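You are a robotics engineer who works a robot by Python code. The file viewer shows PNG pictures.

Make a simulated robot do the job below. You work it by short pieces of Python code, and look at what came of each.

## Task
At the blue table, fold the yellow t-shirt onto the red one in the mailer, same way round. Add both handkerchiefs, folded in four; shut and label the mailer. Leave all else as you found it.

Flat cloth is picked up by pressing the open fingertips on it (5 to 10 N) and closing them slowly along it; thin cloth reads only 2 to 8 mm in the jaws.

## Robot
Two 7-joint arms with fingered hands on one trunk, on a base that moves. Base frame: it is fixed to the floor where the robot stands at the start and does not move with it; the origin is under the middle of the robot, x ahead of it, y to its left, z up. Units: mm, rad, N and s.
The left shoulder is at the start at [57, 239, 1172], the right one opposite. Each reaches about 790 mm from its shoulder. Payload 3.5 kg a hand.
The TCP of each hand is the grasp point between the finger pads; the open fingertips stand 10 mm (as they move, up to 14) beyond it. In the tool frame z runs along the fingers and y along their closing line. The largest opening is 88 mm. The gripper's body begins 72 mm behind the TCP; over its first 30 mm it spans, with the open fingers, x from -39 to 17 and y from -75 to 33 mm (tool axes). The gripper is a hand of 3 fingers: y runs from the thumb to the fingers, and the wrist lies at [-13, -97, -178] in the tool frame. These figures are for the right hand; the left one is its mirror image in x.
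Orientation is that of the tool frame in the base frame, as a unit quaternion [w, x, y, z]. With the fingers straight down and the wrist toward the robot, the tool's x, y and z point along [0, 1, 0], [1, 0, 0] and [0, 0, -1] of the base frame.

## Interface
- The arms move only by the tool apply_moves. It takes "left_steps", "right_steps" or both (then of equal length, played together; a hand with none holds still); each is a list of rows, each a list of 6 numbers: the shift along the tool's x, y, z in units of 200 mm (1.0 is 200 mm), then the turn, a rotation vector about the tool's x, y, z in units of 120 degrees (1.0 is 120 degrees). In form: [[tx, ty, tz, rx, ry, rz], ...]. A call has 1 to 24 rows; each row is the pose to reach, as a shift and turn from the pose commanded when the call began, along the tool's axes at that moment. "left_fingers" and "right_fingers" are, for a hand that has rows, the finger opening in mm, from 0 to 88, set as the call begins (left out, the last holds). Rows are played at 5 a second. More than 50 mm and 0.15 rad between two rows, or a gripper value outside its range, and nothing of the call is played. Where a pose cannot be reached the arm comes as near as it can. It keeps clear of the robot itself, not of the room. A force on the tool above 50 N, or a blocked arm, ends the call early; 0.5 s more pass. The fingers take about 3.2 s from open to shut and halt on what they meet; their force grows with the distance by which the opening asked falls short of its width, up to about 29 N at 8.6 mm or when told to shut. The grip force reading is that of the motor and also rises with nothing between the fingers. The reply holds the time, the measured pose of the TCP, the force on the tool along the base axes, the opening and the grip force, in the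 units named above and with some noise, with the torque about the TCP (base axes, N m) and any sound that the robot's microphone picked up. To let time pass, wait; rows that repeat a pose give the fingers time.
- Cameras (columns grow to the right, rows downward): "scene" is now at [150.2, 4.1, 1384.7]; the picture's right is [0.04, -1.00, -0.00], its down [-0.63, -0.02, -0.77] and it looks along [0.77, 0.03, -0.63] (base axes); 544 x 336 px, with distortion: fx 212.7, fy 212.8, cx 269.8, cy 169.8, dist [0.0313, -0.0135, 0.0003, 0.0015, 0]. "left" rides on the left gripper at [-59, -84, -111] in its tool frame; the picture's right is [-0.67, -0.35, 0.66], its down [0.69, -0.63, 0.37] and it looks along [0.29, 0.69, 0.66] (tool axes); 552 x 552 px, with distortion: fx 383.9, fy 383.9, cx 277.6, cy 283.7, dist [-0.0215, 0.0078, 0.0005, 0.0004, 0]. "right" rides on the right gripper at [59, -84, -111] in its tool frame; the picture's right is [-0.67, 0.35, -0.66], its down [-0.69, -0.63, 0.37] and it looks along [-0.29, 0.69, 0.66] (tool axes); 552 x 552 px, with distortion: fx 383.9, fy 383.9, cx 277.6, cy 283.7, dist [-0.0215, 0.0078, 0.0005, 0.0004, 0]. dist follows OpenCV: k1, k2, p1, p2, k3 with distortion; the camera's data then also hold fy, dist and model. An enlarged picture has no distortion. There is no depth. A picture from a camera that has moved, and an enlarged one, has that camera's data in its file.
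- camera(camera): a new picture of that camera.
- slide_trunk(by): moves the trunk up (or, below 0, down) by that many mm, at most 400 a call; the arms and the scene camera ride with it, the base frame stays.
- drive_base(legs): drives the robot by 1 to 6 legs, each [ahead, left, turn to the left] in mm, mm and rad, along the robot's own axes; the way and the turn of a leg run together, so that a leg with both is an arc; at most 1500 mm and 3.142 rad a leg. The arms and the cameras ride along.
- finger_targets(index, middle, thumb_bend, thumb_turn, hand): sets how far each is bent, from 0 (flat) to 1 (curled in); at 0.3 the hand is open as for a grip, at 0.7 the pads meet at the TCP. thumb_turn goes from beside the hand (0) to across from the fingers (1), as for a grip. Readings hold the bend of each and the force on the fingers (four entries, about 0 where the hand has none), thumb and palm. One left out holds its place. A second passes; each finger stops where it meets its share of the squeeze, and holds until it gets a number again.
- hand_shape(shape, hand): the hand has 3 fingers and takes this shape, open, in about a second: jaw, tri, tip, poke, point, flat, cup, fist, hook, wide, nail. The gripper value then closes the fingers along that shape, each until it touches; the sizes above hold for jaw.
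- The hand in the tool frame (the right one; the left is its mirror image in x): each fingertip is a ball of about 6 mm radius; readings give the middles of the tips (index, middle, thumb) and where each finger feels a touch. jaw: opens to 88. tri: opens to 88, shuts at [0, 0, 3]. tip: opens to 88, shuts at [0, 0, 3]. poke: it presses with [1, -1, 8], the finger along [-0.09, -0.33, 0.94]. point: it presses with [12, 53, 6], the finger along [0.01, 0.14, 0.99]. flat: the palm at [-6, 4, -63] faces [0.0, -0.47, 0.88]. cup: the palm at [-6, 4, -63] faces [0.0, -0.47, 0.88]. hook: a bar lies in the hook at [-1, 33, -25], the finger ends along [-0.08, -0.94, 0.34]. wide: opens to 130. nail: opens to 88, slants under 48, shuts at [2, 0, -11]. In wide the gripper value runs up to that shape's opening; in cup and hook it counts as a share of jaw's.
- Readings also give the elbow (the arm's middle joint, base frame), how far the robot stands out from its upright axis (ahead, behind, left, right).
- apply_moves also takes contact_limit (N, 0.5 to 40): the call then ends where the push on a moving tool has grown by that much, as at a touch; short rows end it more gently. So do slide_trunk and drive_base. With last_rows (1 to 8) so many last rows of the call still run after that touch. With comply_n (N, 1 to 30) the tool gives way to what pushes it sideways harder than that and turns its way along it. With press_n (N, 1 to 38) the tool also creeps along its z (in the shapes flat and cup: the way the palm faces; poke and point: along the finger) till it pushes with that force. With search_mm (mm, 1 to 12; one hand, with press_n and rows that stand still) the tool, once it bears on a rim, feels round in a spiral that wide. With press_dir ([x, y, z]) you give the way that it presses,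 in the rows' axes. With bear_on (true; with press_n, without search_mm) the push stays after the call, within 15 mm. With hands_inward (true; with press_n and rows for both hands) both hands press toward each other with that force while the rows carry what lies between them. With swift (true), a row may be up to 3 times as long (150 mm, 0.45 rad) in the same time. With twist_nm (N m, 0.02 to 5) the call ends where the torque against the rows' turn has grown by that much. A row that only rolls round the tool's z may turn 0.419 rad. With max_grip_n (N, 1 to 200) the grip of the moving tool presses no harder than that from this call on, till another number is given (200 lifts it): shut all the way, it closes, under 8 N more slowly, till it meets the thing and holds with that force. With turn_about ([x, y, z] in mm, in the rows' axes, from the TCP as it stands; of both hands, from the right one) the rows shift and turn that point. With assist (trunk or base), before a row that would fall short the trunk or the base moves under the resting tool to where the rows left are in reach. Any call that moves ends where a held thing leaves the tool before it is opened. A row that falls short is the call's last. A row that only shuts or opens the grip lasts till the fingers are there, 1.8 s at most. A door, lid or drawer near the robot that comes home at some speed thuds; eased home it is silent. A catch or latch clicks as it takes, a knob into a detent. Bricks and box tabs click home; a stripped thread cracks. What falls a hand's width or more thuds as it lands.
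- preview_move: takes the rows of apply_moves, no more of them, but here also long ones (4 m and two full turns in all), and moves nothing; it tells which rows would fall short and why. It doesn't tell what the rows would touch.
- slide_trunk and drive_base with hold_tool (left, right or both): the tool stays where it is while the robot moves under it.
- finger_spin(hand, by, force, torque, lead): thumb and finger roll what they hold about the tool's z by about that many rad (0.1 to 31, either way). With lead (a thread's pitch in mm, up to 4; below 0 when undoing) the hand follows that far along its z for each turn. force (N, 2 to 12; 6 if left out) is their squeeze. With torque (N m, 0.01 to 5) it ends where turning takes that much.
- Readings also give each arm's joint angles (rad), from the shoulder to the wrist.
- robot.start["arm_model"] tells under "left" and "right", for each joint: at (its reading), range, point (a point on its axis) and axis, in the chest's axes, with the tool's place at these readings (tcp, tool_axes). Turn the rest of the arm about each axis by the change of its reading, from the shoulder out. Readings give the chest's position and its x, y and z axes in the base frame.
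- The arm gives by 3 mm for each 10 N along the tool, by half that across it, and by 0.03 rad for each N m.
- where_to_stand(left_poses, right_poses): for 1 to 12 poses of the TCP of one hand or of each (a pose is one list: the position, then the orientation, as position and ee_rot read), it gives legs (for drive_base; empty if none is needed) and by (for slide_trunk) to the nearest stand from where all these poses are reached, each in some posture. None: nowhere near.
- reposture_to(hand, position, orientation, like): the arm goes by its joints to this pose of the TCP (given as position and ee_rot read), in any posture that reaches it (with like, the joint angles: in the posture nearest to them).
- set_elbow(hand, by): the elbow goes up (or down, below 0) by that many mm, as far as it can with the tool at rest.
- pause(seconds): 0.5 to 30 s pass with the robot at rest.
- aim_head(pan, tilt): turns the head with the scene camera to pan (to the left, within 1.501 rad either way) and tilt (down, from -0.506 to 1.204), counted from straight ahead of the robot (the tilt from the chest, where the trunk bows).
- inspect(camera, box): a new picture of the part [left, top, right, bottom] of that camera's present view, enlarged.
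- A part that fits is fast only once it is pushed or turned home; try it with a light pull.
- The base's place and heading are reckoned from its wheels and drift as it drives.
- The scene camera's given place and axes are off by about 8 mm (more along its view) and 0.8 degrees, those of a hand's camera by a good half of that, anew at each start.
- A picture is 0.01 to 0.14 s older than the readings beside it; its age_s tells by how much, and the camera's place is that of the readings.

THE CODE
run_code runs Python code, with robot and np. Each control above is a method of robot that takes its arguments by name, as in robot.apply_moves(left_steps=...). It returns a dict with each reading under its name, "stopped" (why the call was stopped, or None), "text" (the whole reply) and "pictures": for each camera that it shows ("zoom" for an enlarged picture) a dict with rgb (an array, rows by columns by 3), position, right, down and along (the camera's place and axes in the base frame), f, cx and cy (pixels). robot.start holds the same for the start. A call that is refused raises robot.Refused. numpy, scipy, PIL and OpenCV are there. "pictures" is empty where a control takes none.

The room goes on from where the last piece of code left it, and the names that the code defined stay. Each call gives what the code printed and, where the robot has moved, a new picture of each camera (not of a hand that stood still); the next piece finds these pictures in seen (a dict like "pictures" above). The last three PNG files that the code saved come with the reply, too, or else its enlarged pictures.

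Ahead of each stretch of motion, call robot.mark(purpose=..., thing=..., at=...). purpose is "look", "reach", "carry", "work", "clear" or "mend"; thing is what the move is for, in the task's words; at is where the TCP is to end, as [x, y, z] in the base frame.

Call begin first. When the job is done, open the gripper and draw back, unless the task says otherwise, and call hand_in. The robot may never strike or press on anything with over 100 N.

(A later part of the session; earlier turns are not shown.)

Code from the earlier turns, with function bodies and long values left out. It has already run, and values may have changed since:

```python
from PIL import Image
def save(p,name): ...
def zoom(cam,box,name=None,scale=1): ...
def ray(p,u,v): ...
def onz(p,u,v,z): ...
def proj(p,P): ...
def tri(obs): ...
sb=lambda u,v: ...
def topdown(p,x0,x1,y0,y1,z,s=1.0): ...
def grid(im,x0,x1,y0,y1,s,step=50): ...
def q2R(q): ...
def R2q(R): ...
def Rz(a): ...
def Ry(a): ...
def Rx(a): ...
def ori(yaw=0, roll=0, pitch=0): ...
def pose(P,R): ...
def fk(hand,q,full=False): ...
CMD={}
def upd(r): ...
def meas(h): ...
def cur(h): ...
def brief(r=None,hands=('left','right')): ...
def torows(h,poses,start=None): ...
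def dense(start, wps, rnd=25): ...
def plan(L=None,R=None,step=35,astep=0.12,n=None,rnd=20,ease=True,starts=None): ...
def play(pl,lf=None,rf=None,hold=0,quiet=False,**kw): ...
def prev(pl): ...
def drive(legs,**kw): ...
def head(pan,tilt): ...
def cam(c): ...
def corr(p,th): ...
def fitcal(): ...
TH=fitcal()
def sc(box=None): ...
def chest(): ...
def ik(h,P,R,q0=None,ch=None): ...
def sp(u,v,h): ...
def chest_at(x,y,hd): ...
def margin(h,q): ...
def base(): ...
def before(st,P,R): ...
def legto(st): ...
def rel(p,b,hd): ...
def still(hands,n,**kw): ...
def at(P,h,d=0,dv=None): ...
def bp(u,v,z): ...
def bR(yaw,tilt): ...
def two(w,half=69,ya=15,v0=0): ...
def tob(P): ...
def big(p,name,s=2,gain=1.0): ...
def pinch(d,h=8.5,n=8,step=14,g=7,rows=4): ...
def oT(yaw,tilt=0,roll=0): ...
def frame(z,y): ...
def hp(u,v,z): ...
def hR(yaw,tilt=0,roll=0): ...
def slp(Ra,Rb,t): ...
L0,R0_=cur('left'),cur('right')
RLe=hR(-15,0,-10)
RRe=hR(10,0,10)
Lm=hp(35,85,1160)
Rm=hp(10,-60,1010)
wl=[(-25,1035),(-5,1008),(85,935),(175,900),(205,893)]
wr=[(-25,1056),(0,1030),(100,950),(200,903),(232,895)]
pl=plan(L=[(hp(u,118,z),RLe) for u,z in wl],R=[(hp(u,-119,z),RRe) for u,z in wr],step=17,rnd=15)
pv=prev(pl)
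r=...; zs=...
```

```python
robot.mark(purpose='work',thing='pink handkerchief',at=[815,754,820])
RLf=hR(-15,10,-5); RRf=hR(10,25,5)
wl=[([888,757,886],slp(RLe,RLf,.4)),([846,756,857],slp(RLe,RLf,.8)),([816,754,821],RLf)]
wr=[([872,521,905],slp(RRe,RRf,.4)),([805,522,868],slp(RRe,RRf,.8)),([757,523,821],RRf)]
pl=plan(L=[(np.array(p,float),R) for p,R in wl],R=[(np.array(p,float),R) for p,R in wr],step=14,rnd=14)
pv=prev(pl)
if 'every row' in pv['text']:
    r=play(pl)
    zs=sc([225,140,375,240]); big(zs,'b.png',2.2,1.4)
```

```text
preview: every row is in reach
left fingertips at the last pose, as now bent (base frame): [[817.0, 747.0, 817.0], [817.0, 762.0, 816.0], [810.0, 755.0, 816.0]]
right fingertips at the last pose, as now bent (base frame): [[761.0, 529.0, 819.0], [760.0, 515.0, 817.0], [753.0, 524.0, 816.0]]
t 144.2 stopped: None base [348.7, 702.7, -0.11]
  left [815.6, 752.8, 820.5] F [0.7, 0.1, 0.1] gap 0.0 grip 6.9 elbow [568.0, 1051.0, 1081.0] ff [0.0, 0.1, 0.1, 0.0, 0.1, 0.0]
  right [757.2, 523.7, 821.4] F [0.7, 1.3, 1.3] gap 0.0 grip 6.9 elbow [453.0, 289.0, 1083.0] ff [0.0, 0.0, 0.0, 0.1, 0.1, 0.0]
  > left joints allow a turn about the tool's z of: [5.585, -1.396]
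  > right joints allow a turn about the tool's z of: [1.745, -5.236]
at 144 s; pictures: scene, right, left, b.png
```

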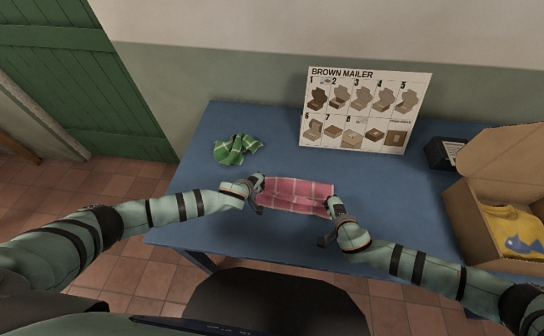

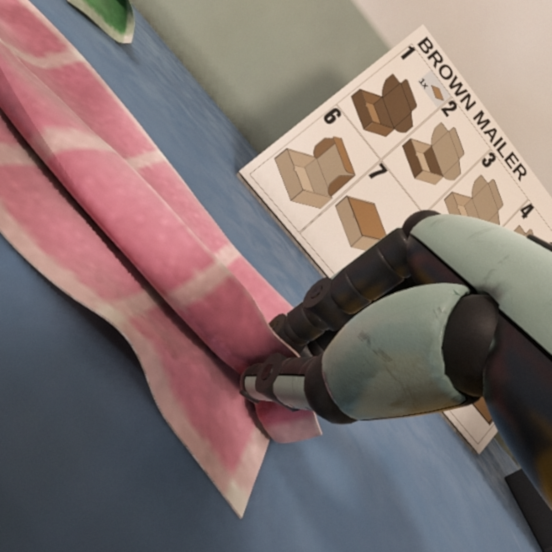

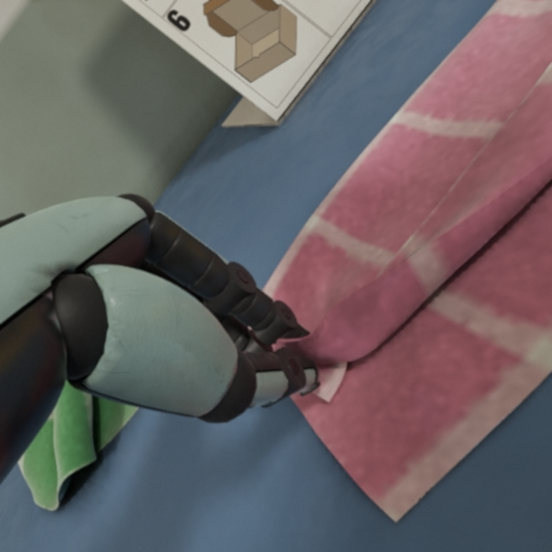

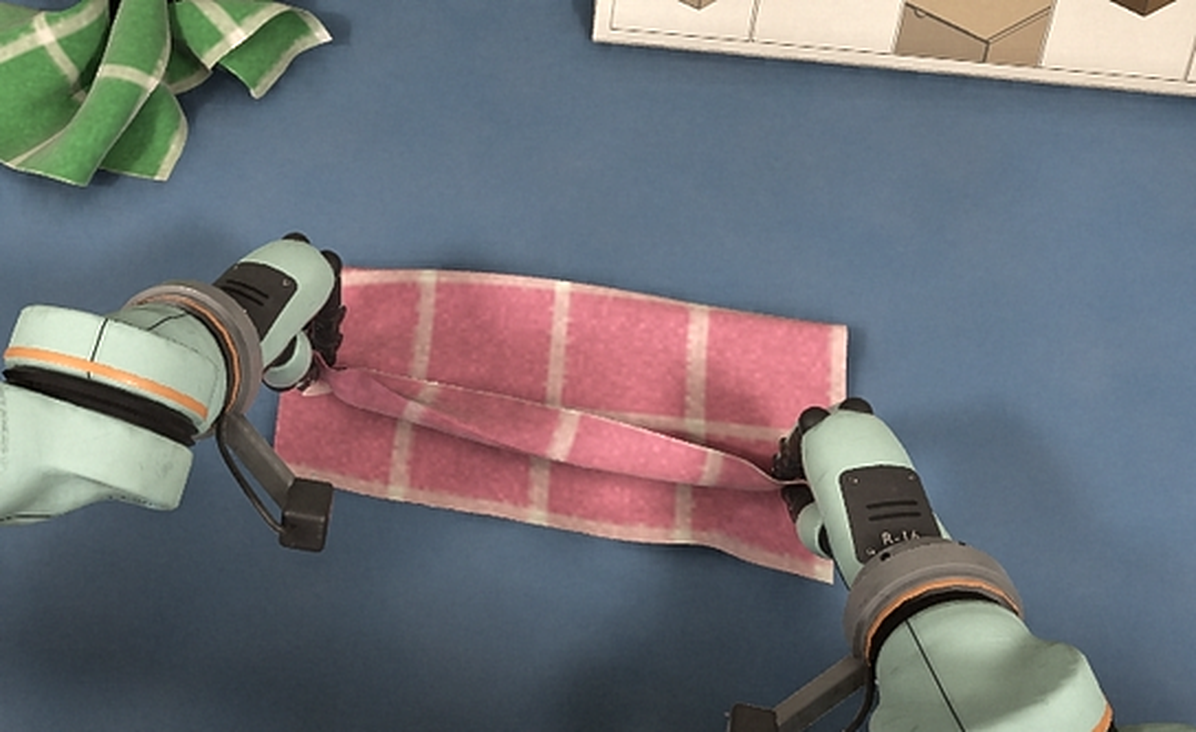

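```python
robot.mark(purpose='work',thing='pink handkerchief',at=[745,760,818])
r=play(plan(L=[(np.array([813,754,819.]),RLf)],R=[(np.array([755,523,820.]),RRf)],n=2,ease=False),lf=18,rf=18,quiet=True,max_grip_n=20)
pl=plan(L=[(np.array([790,755,817.5]),RLf),(np.array([742,758,818.]),RLf),(np.array([722,775,870.]),RLf)],R=[(np.array([738,524,818.]),RRf),(np.array([708,525,819.]),RRf),(np.array([690,500,870.]),RRf)],step=13,rnd=8)
r=play(pl)
zs=sc([225,140,375,240]); big(zs,'b.png',2.2,1.4)
B=(680,940,460,820)
Image.fromarray(grid(topdown(zs,*B,804,2.5),*B,2.5,50)).save('a.png')
```

```text
t 148.1 stopped: None base [348.7, 702.7, -0.11]
  left [721.3, 774.1, 869.8] F [-0.2, -0.8, -2.2] gap 16.7 grip 0.2 elbow [513.0, 1106.0, 1080.0] ff [0.0, 0.0, 0.0, 0.1, 0.0, 0.0]
  right [690.2, 501.4, 870.0] F [1.0, 2.0, 0.8] gap 18.3 grip 0.2 elbow [406.1, 242.0, 1109.0] ff [0.0, 0.0, 0.0, 0.0, 0.0, 0.1]
  > left joints allow a turn about the tool's z of: [5.411, -1.396]
  > right joints allow a turn about the tool's z of: [1.745, -5.061]
at 148 s; pictures: scene, right, left, b.png, a.png
```

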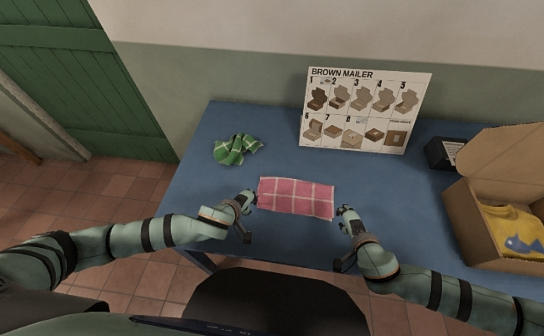

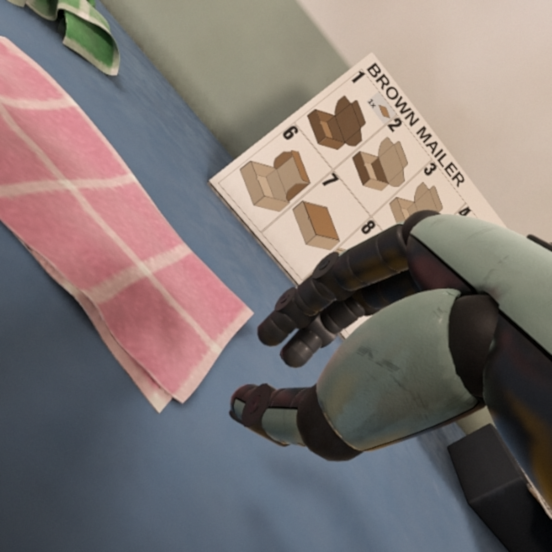

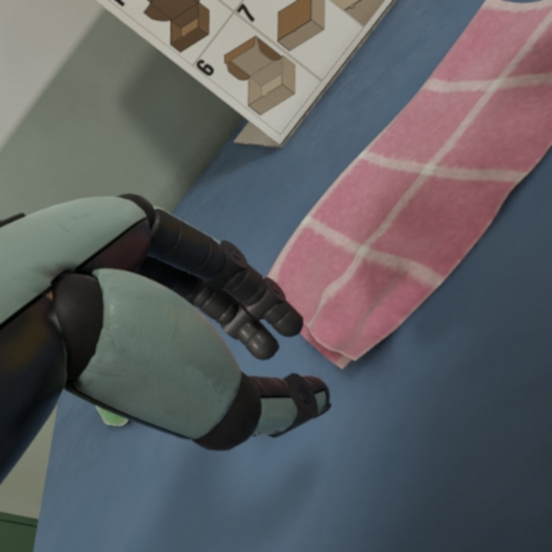

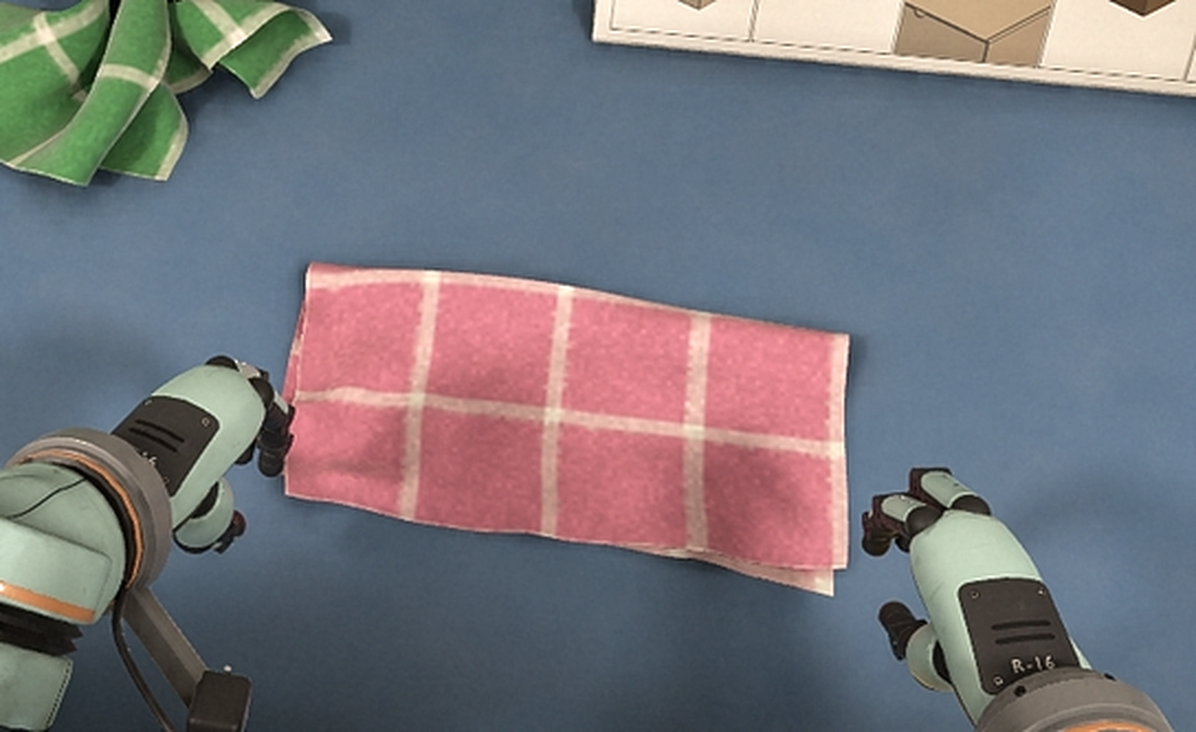

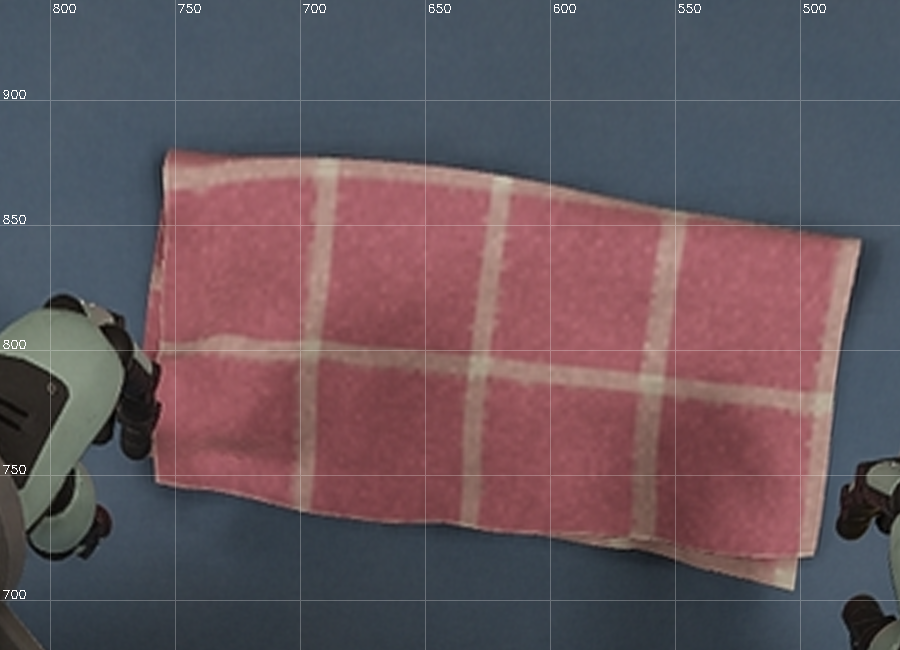

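```python
robot.mark(purpose='reach',thing='pink handkerchief',at=[824,499,812])
PFa=np.array([824,499,0.]); PNa=np.array([740,512,0.])
RLa=ori(-96); RRa=ori(84)
# hands go up and over first; the trunk then brings them down
pl=plan(L=[(np.array([790,690,960.]),slp(cur('left')[1],RLa,.6)),(np.array([824,560,1000.]),RLa)],R=[(np.array([715,490,950.]),slp(cur('right')[1],RRa,.6)),(np.array([735,490,1000.]),RRa)],step=32,astep=0.13,rnd=25)
pv=prev(pl)
if 'every row' in pv['text']:
    r=play(pl,lf=24,rf=24)
    r=upd(robot.slide_trunk(by=-130)); CMD.clear(); brief(r); print(r['chest position'])
    pl=plan(L=[(at(PFa,45),RLa)],R=[(at(PNa,45),RRa)],step=20); prev(pl)
```

```text
preview: every row is in reach
left fingertips at the last pose, as now bent (base frame): [[817.0, 545.0, 996.0], [831.0, 544.0, 997.0], [826.0, 576.0, 997.0]]
right fingertips at the last pose, as now bent (base frame): [[731.0, 506.0, 997.0], [746.0, 505.0, 997.0], [733.0, 475.0, 997.0]]
t 151.6 stopped: None base [348.7, 702.7, -0.11]
  left [824.1, 559.5, 999.3] F [-0.5, -1.8, 0.1] gap 22.0 grip 0.1 elbow [702.0, 897.0, 1248.0] ff [0.1, 0.1, 0.1, 0.1, 0.0, 0.0]
  right [735.2, 491.1, 999.8] F [0.0, 0.0, 0.4] gap 23.1 grip 0.0 elbow [592.0, 294.0, 1409.0] ff [0.0, 0.0, 0.0, 0.0, 0.0, 0.1]
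  > left joints allow a turn about the tool's z of: [0.524, -0.349]
  > right joints allow a turn about the tool's z of: [2.094, -4.538]
t 153.8 stopped: None base [348.7, 702.7, -0.11]
  left [823.6, 560.0, 871.0] F [0.1, -2.1, -0.7] gap 22.0 grip 0.2 elbow [715.0, 914.0, 1054.0] ff [0.0, 0.1, 0.1, 0.0, 0.0, 0.1]
  right [734.3, 491.4, 870.7] F [0.6, 0.2, 1.3] gap 23.1 grip 0.1 elbow [609.0, 278.0, 1282.0] ff [0.0, 0.1, 0.0, 0.1, 0.1, 0.0]
[358.1, 703.0, 1172.1]
preview: every row is in reach
left fingertips at the last pose, as now bent (base frame): [[817.0, 481.0, 842.0], [831.0, 480.0, 843.0], [826.0, 518.0, 843.0]]
right fingertips at the last pose, as now bent (base frame): [[738.0, 529.0, 843.0], [752.0, 529.0, 843.0], [739.0, 493.0, 843.0]]
at 154 s; pictures: scene, right, left
```

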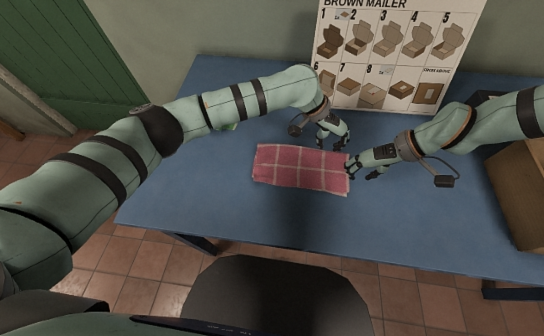

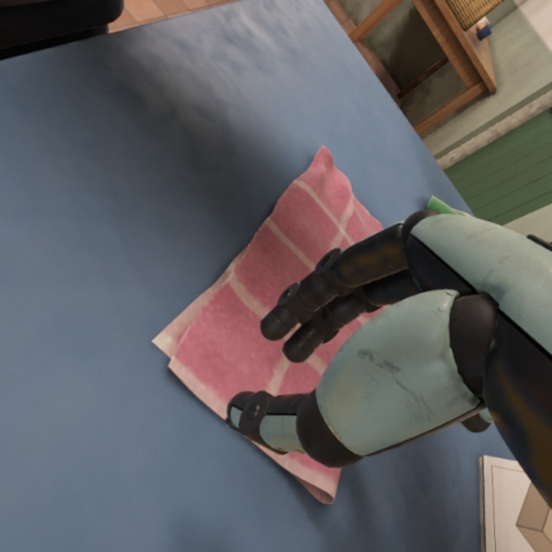

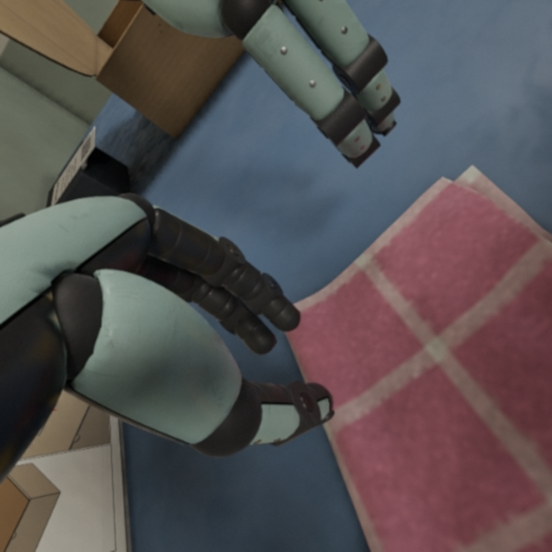

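```python
print(tri([(seen['right'],168,367),(seen['left'],443,177)]),tri([(seen['right'],152,341),(seen['left'],473,165)]),onz(seen['right'],331,505,806),onz(seen['right'],325,145,803))
sn=corr(seen['scene'],TH); print(onz(sn,345.5,196,802),onz(sn,252,179,802),onz(sn,257,143,808))
PFa=np.array([824,501,0.]); PNa=np.array([740,514,0.])
r=play(plan(L=[(at(PFa,38),RLa)],R=[(at(PNa,38),RRa)],step=22),quiet=True)
robot.mark(purpose='work',thing='pink handkerchief',at=list(at(PFa,10)))
r=pinch({'left':(PFa,RLa),'right':(PNa,RRa)},h=9)
```

```text
(array([720. , 498.4, 802.7]), [3.9, 3.9]) (array([706.7, 506.6, 800.1]), [4.0, 4.0]) [850.4 480.5 806. ] [755.2 792.  803. ]
[707.4 504.6 802. ] [753.4 763.8 802. ] [877.  756.2 808. ]
left [824.5, 500.6, 810.6] [-0.1, 0.4, 7.3] [[-4.3, 17.7, 4.2], [9.0, 17.5, 3.1], [0.0, -18.8, 3.0]]
right [740.4, 514.9, 810.3] [0.7, -1.5, 7.0] [[5.4, 17.2, 2.6], [-8.5, 18.7, 2.7], [-0.5, -18.3, 3.2]]
t 159.3 stopped: None base [348.7, 702.7, -0.11]
  left [824.0, 501.6, 810.3] F [0.1, 0.6, 10.1] gap 1.3 grip 7.1 elbow [688.0, 833.0, 1039.0] ff [0.0, 0.0, 0.1, 0.0, 0.0, 0.1]
  right [740.7, 515.8, 811.7] F [1.4, 1.3, 7.2] gap 0.0 grip 7.2 elbow [636.0, 293.0, 1227.1] ff [0.0, 0.0, 0.0, 0.0, 0.0, 0.1]
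  > left joints allow a turn about the tool's z of: [0.175, -1.396]
  > right joints allow a turn about the tool's z of: [2.094, -1.222]
left [[-6.6, -1.9, 2.5], [8.6, 0.8, 3.4], [0.4, -11.9, 2.0]] [0.72, 0.72, 0.64, 1.0]
right [[6.8, 7.3, 3.3], [-9.3, 4.9, 4.0], [0.7, -6.6, 3.4]] [0.67, 0.7, 0.7, 1.0]
at 159 s; pictures: scene, right, left
```

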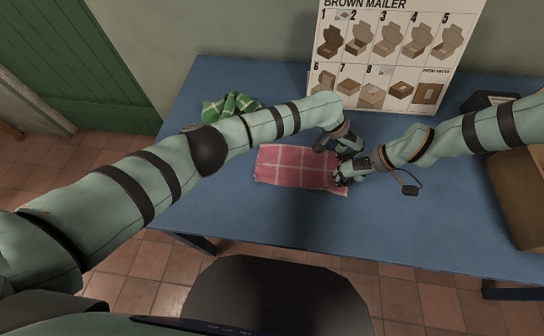

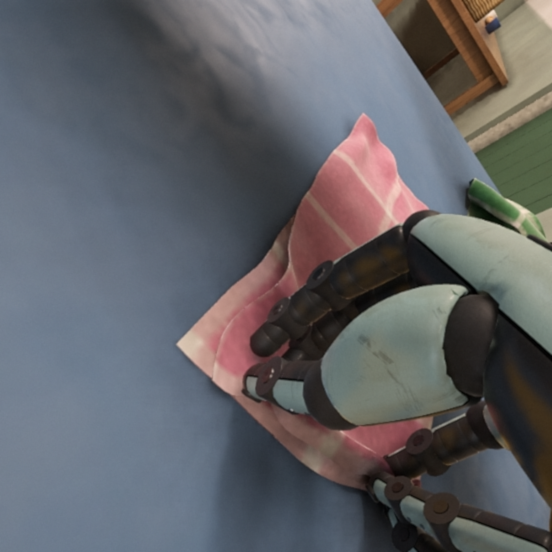

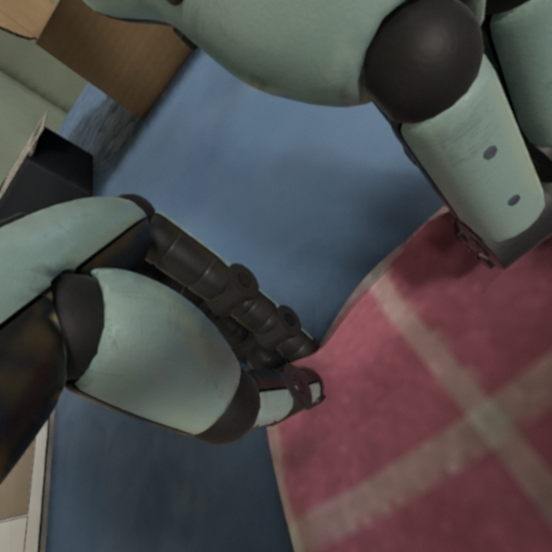

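```python
big(zoom('right',[150,260,450,530]),'a.png',1.8,1.1)
big(zoom('left',[220,260,420,460]),'b.png',1.5,1.5)
big(zoom('scene',[300,135,390,205]),'c.png',2,1.4)
```

```text
at 159 s; pictures: a.png, b.png, c.png
```

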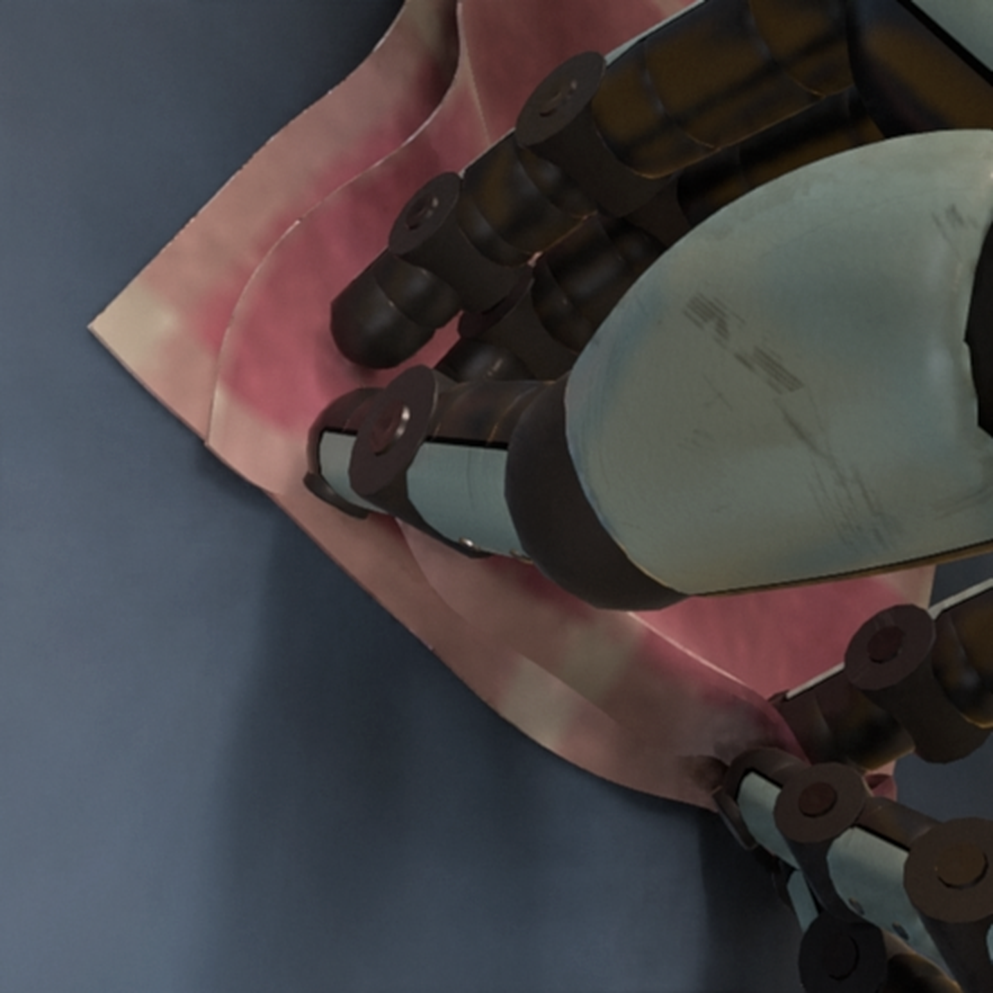

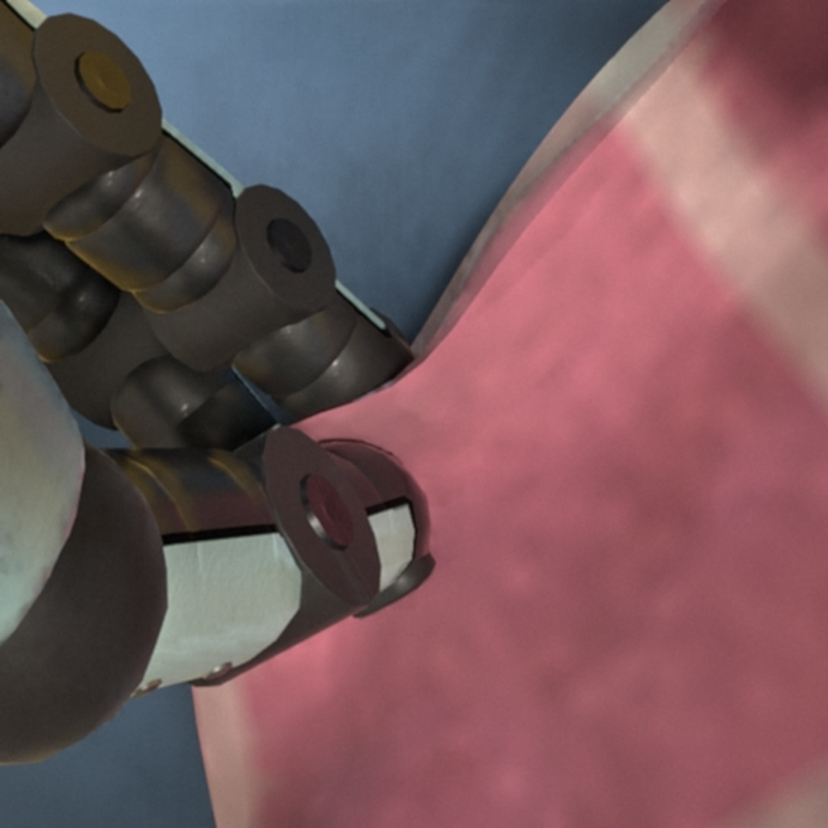

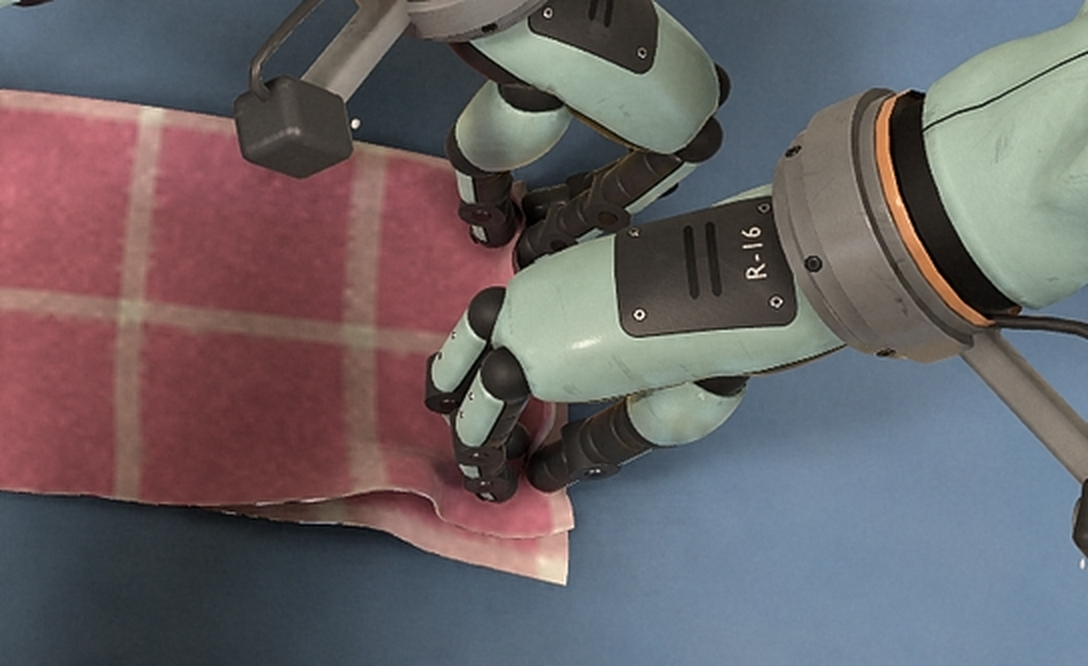

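```python
PNa=np.array([743,527,0.])
robot.mark(purpose='mend',thing='pink handkerchief',at=list(at(PNa,9)))
P,_=cur('right')
r=play({'right':[(at(P,20),RRa),(at(P,27,4),RRa),(at(PNa,28),RRa),(at(PNa,28),RRa)]},rf=46,quiet=True,max_grip_n=11); print(r['right_finger_gap'])
r=pinch({'right':(PNa,RRa)},h=9,n=9,g=11)
big(zoom('right',[150,260,450,530]),'a.png',1.6,1.1)
big(zoom('scene',[290,135,380,205]),'c.png',2,1.4)
```

```text
44.4
right [742.5, 526.3, 810.1] [0.6, 0.4, 7.5] [[5.2, 27.4, 2.6], [-8.3, 28.1, 3.3], [0.4, -30.1, 2.0]]
t 165.7 stopped: None base [348.7, 702.7, -0.11]
  right [742.9, 526.7, 811.4] F [0.1, 1.2, 10.8] gap 0.0 grip 10.7 elbow [640.0, 299.0, 1226.0] ff [0.1, 0.0, 0.0, 0.0, 0.0, 0.0]
  > right joints allow a turn about the tool's z of: [2.094, -1.222]
right [[4.7, 1.7, 2.8], [-8.5, 0.8, 4.6], [-0.4, -9.4, 4.0]] [0.7, 0.71, 0.7, 1.0]
at 166 s; pictures: scene, right, a.png, c.png
```

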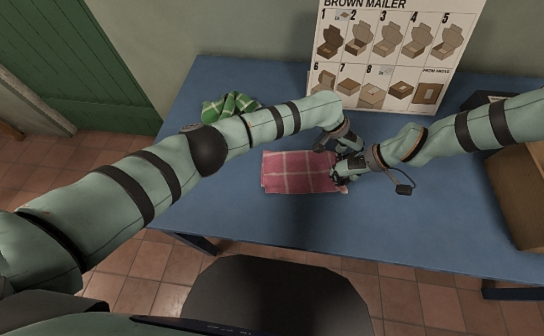

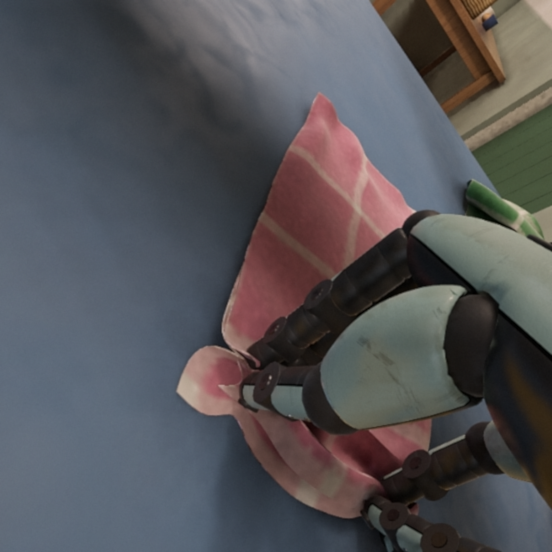

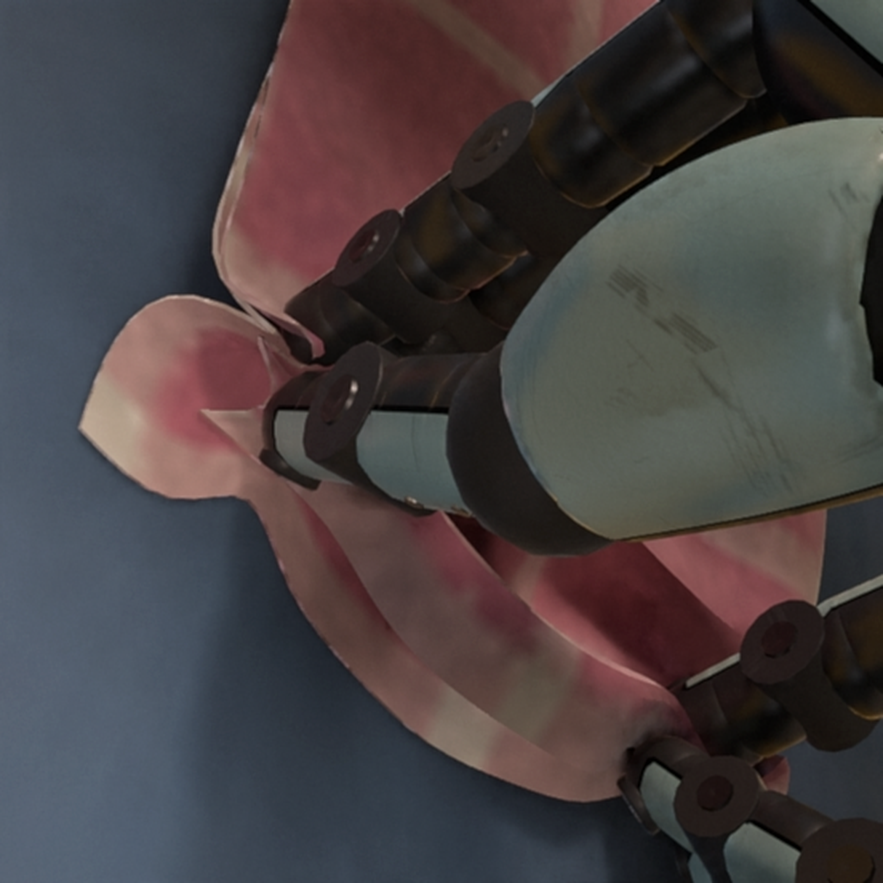

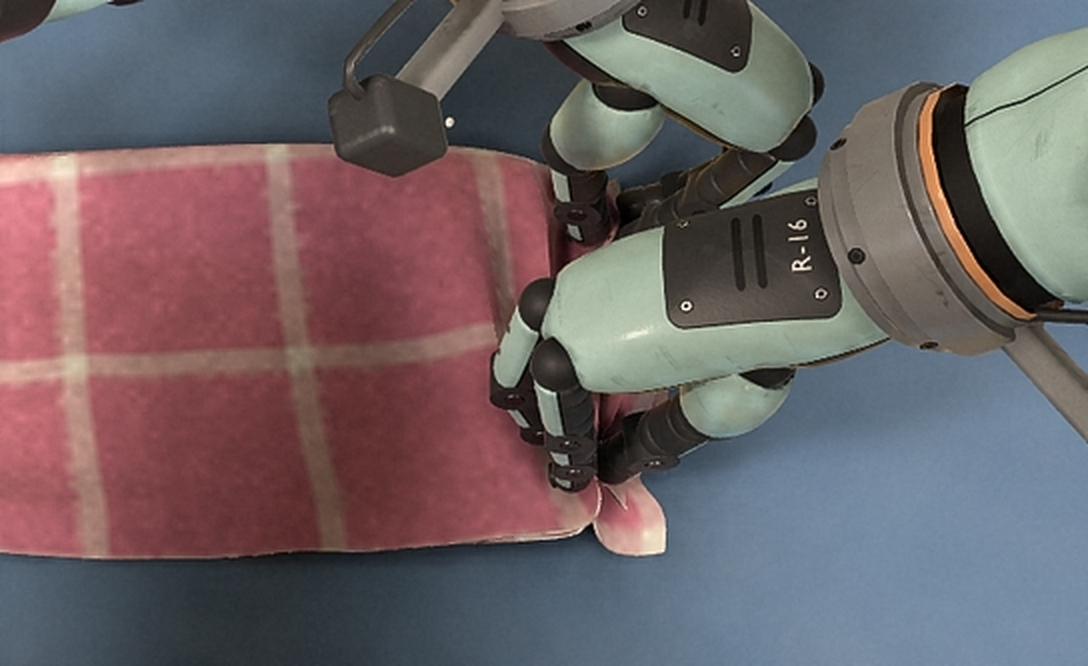

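```python
zs=sc([240,125,380,215]); B=(680,900,460,780)
Image.fromarray(grid(topdown(zs,*B,804,2.5),*B,2.5,50)).save('a.png')
robot.mark(purpose='work',thing='pink handkerchief',at=[826,600,900])
pl=plan(L=[(np.array([824,508,835.]),RLa),(np.array([825,560,880.]),RLa)],R=[(np.array([742,530,830.]),RRa),(np.array([741,570,862.]),RRa)],step=14,rnd=10)
pv=prev(pl); r=play(pl)
zs=sc([240,115,380,215]); big(zs,'b.png',2,1.4)
```

```text
preview: every row is in reach
left fingertips at the last pose, as now bent (base frame): [[820.0, 561.0, 875.0], [834.0, 557.0, 874.0], [827.0, 571.0, 875.0]]
right fingertips at the last pose, as now bent (base frame): [[737.0, 571.0, 856.0], [749.0, 568.0, 855.0], [741.0, 559.0, 855.0]]
t 167.9 stopped: None base [348.7, 702.7, -0.11]
  left [825.5, 560.1, 877.4] F [0.0, -2.5, -1.6] gap 0.7 grip 6.8 elbow [715.0, 912.0, 1055.0] ff [0.0, 0.0, 0.1, 0.1, 0.1, 0.0]
  right [741.1, 569.0, 859.0] F [0.6, -1.5, 0.7] gap 0.0 grip 10.6 elbow [647.0, 327.0, 1270.0] ff [0.0, 0.0, 0.1, 0.0, 0.0, 0.1]
  > left joints allow a turn about the tool's z of: [0.873, -1.396]
  > right joints allow a turn about the tool's z of: [1.92, -1.222]
at 168 s; pictures: scene, right, left, a.png, b.png
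```

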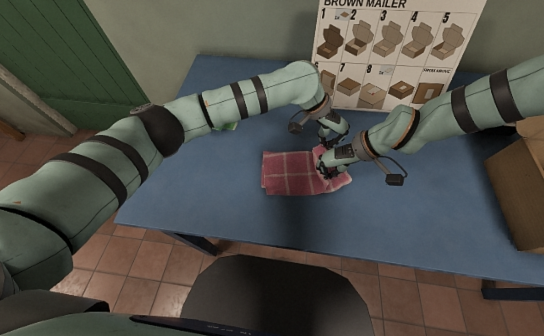

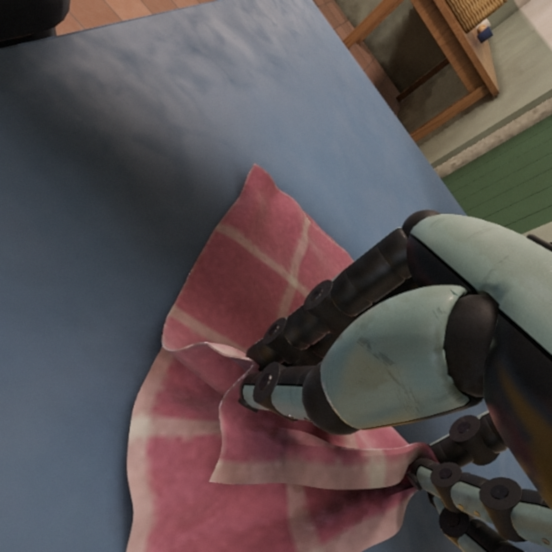

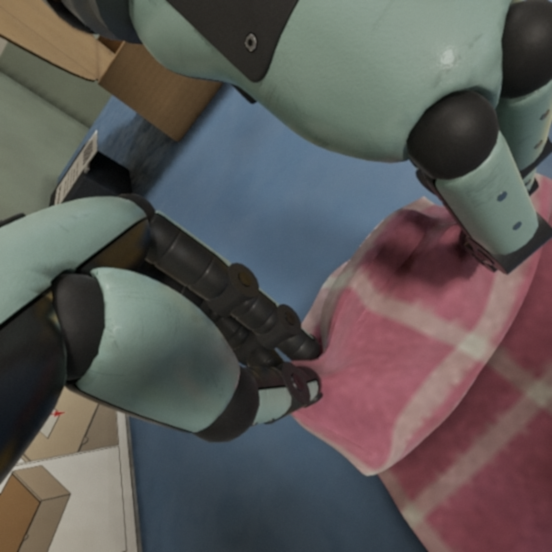

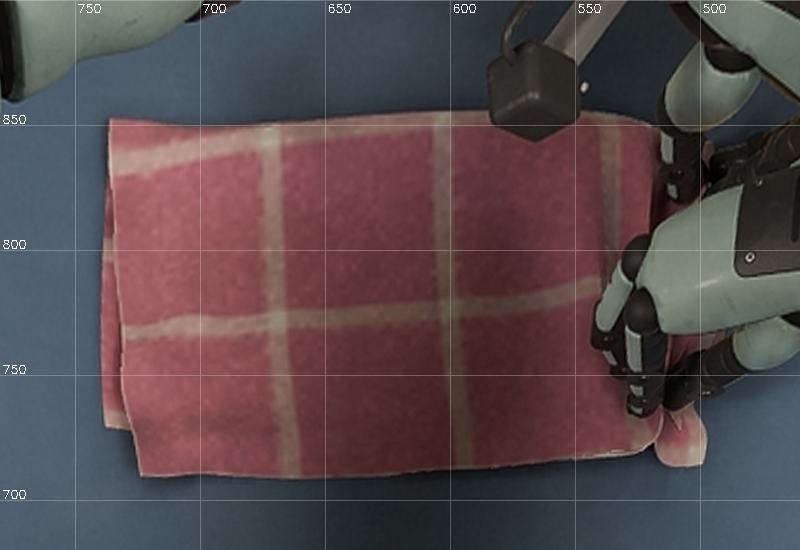

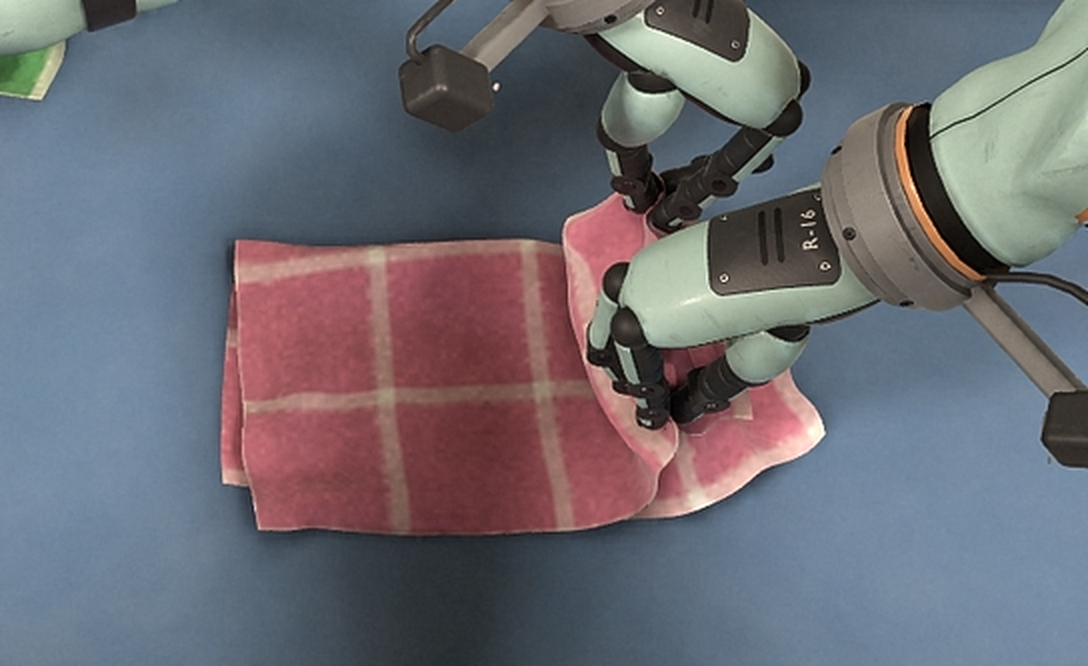

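```python
robot.mark(purpose='work',thing='pink handkerchief',at=[826,701,825])
pl=plan(L=[(np.array(p,float),RLa) for p in ([826,622,897],[826,672,862],[826,702,826])],R=[(np.array(p,float),RRa) for p in ([740,612,873],[739,650,850],[738,673,825])],step=13,rnd=12)
pv=prev(pl); r=play(pl)
zs=sc([230,115,370,215]); big(zs,'b.png',2,1.4)
```

```text
preview: every row is in reach
left fingertips at the last pose, as now bent (base frame): [[821.0, 703.0, 821.0], [836.0, 701.0, 821.0], [828.0, 712.0, 821.0]]
right fingertips at the last pose, as now bent (base frame): [[734.0, 674.0, 819.0], [746.0, 671.0, 818.0], [738.0, 662.0, 818.0]]
t 171.2 stopped: None base [348.7, 702.7, -0.11]
  left [827.3, 702.6, 823.1] F [-1.7, -3.1, 1.0] gap 0.4 grip 7.2 elbow [680.0, 1031.0, 1023.0] ff [0.0, 0.0, 0.0, 0.1, 0.0, 0.1]
  right [738.8, 673.4, 821.3] F [2.2, 2.1, 1.9] gap 0.0 grip 11.1 elbow [685.0, 409.0, 1229.0] ff [0.1, 0.1, 0.0, 0.0, 0.2, 0.0]
  > left joints allow a turn about the tool's z of: [2.793, -1.745]
  > right joints allow a turn about the tool's z of: [1.92, -1.745]
at 171 s; pictures: scene, right, left, b.png
```

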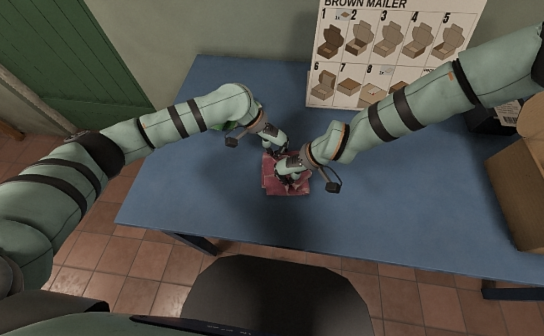

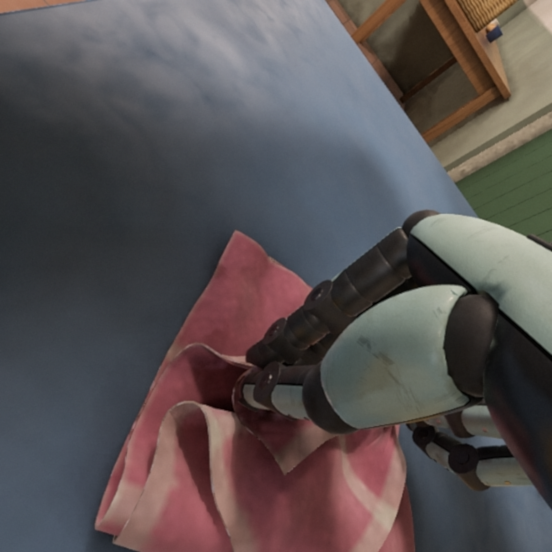

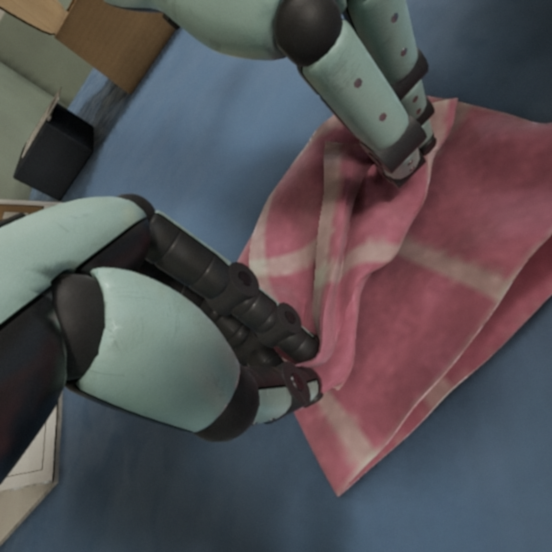

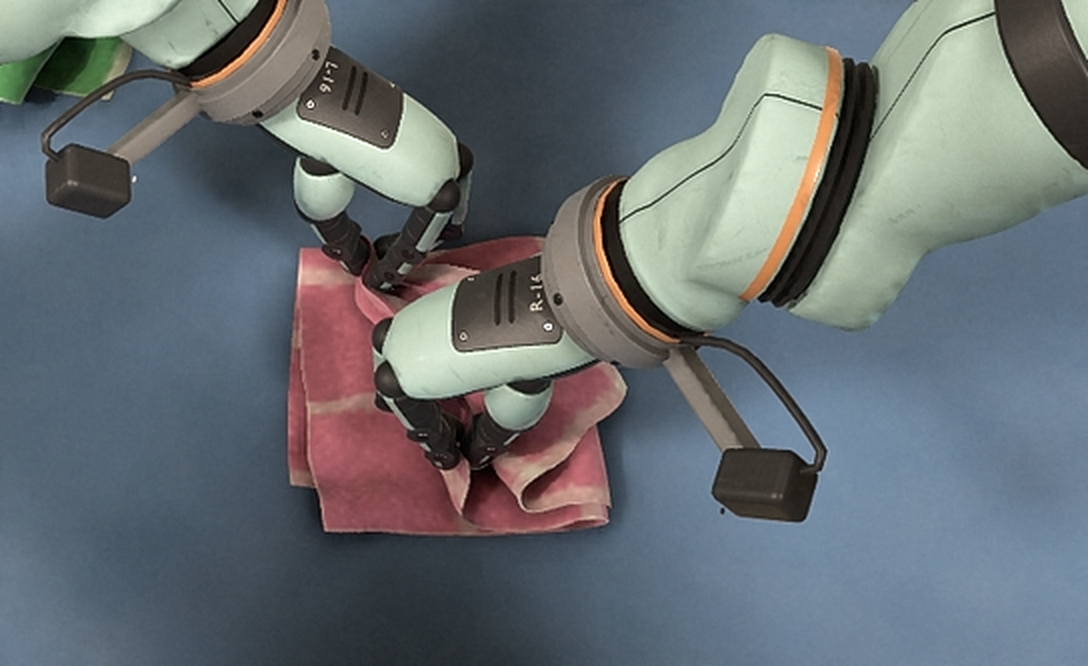

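```python
r=play(plan(L=[(np.array([826,705,823.]),RLa)],R=[(np.array([738,678,822.]),RRa)],n=2,ease=False),lf=18,rf=14,quiet=True,max_grip_n=20)
pl=plan(L=[(np.array(p,float),RLa) for p in ([826,730,821],[826,755,822],[830,790,885])],R=[(np.array(p,float),RRa) for p in ([738,710,820],[738,745,821],[715,740,885])],step=13,rnd=8)
r=play(pl,quiet=True)
robot.mark(purpose='clear',thing='pink handkerchief',at=[700,560,890])
r=play(plan(R=[(np.array([690,560,895.]),ori(60))],step=30))
zs=sc([240,130,340,215]); big(zs,'b.png',2.2,1.4)
```

```text
t 177.6 stopped: None base [348.7, 702.7, -0.11]
  right [690.2, 557.7, 891.8] F [-0.4, 0.3, 2.6] gap 15.2 grip 0.0 elbow [611.0, 286.0, 1291.0] ff [0.0, 0.1, 0.1, 0.0, 0.0, 0.0]
  > right joints allow a turn about the tool's z of: [1.396, -3.665]
at 178 s; pictures: scene, right, left, b.png
```

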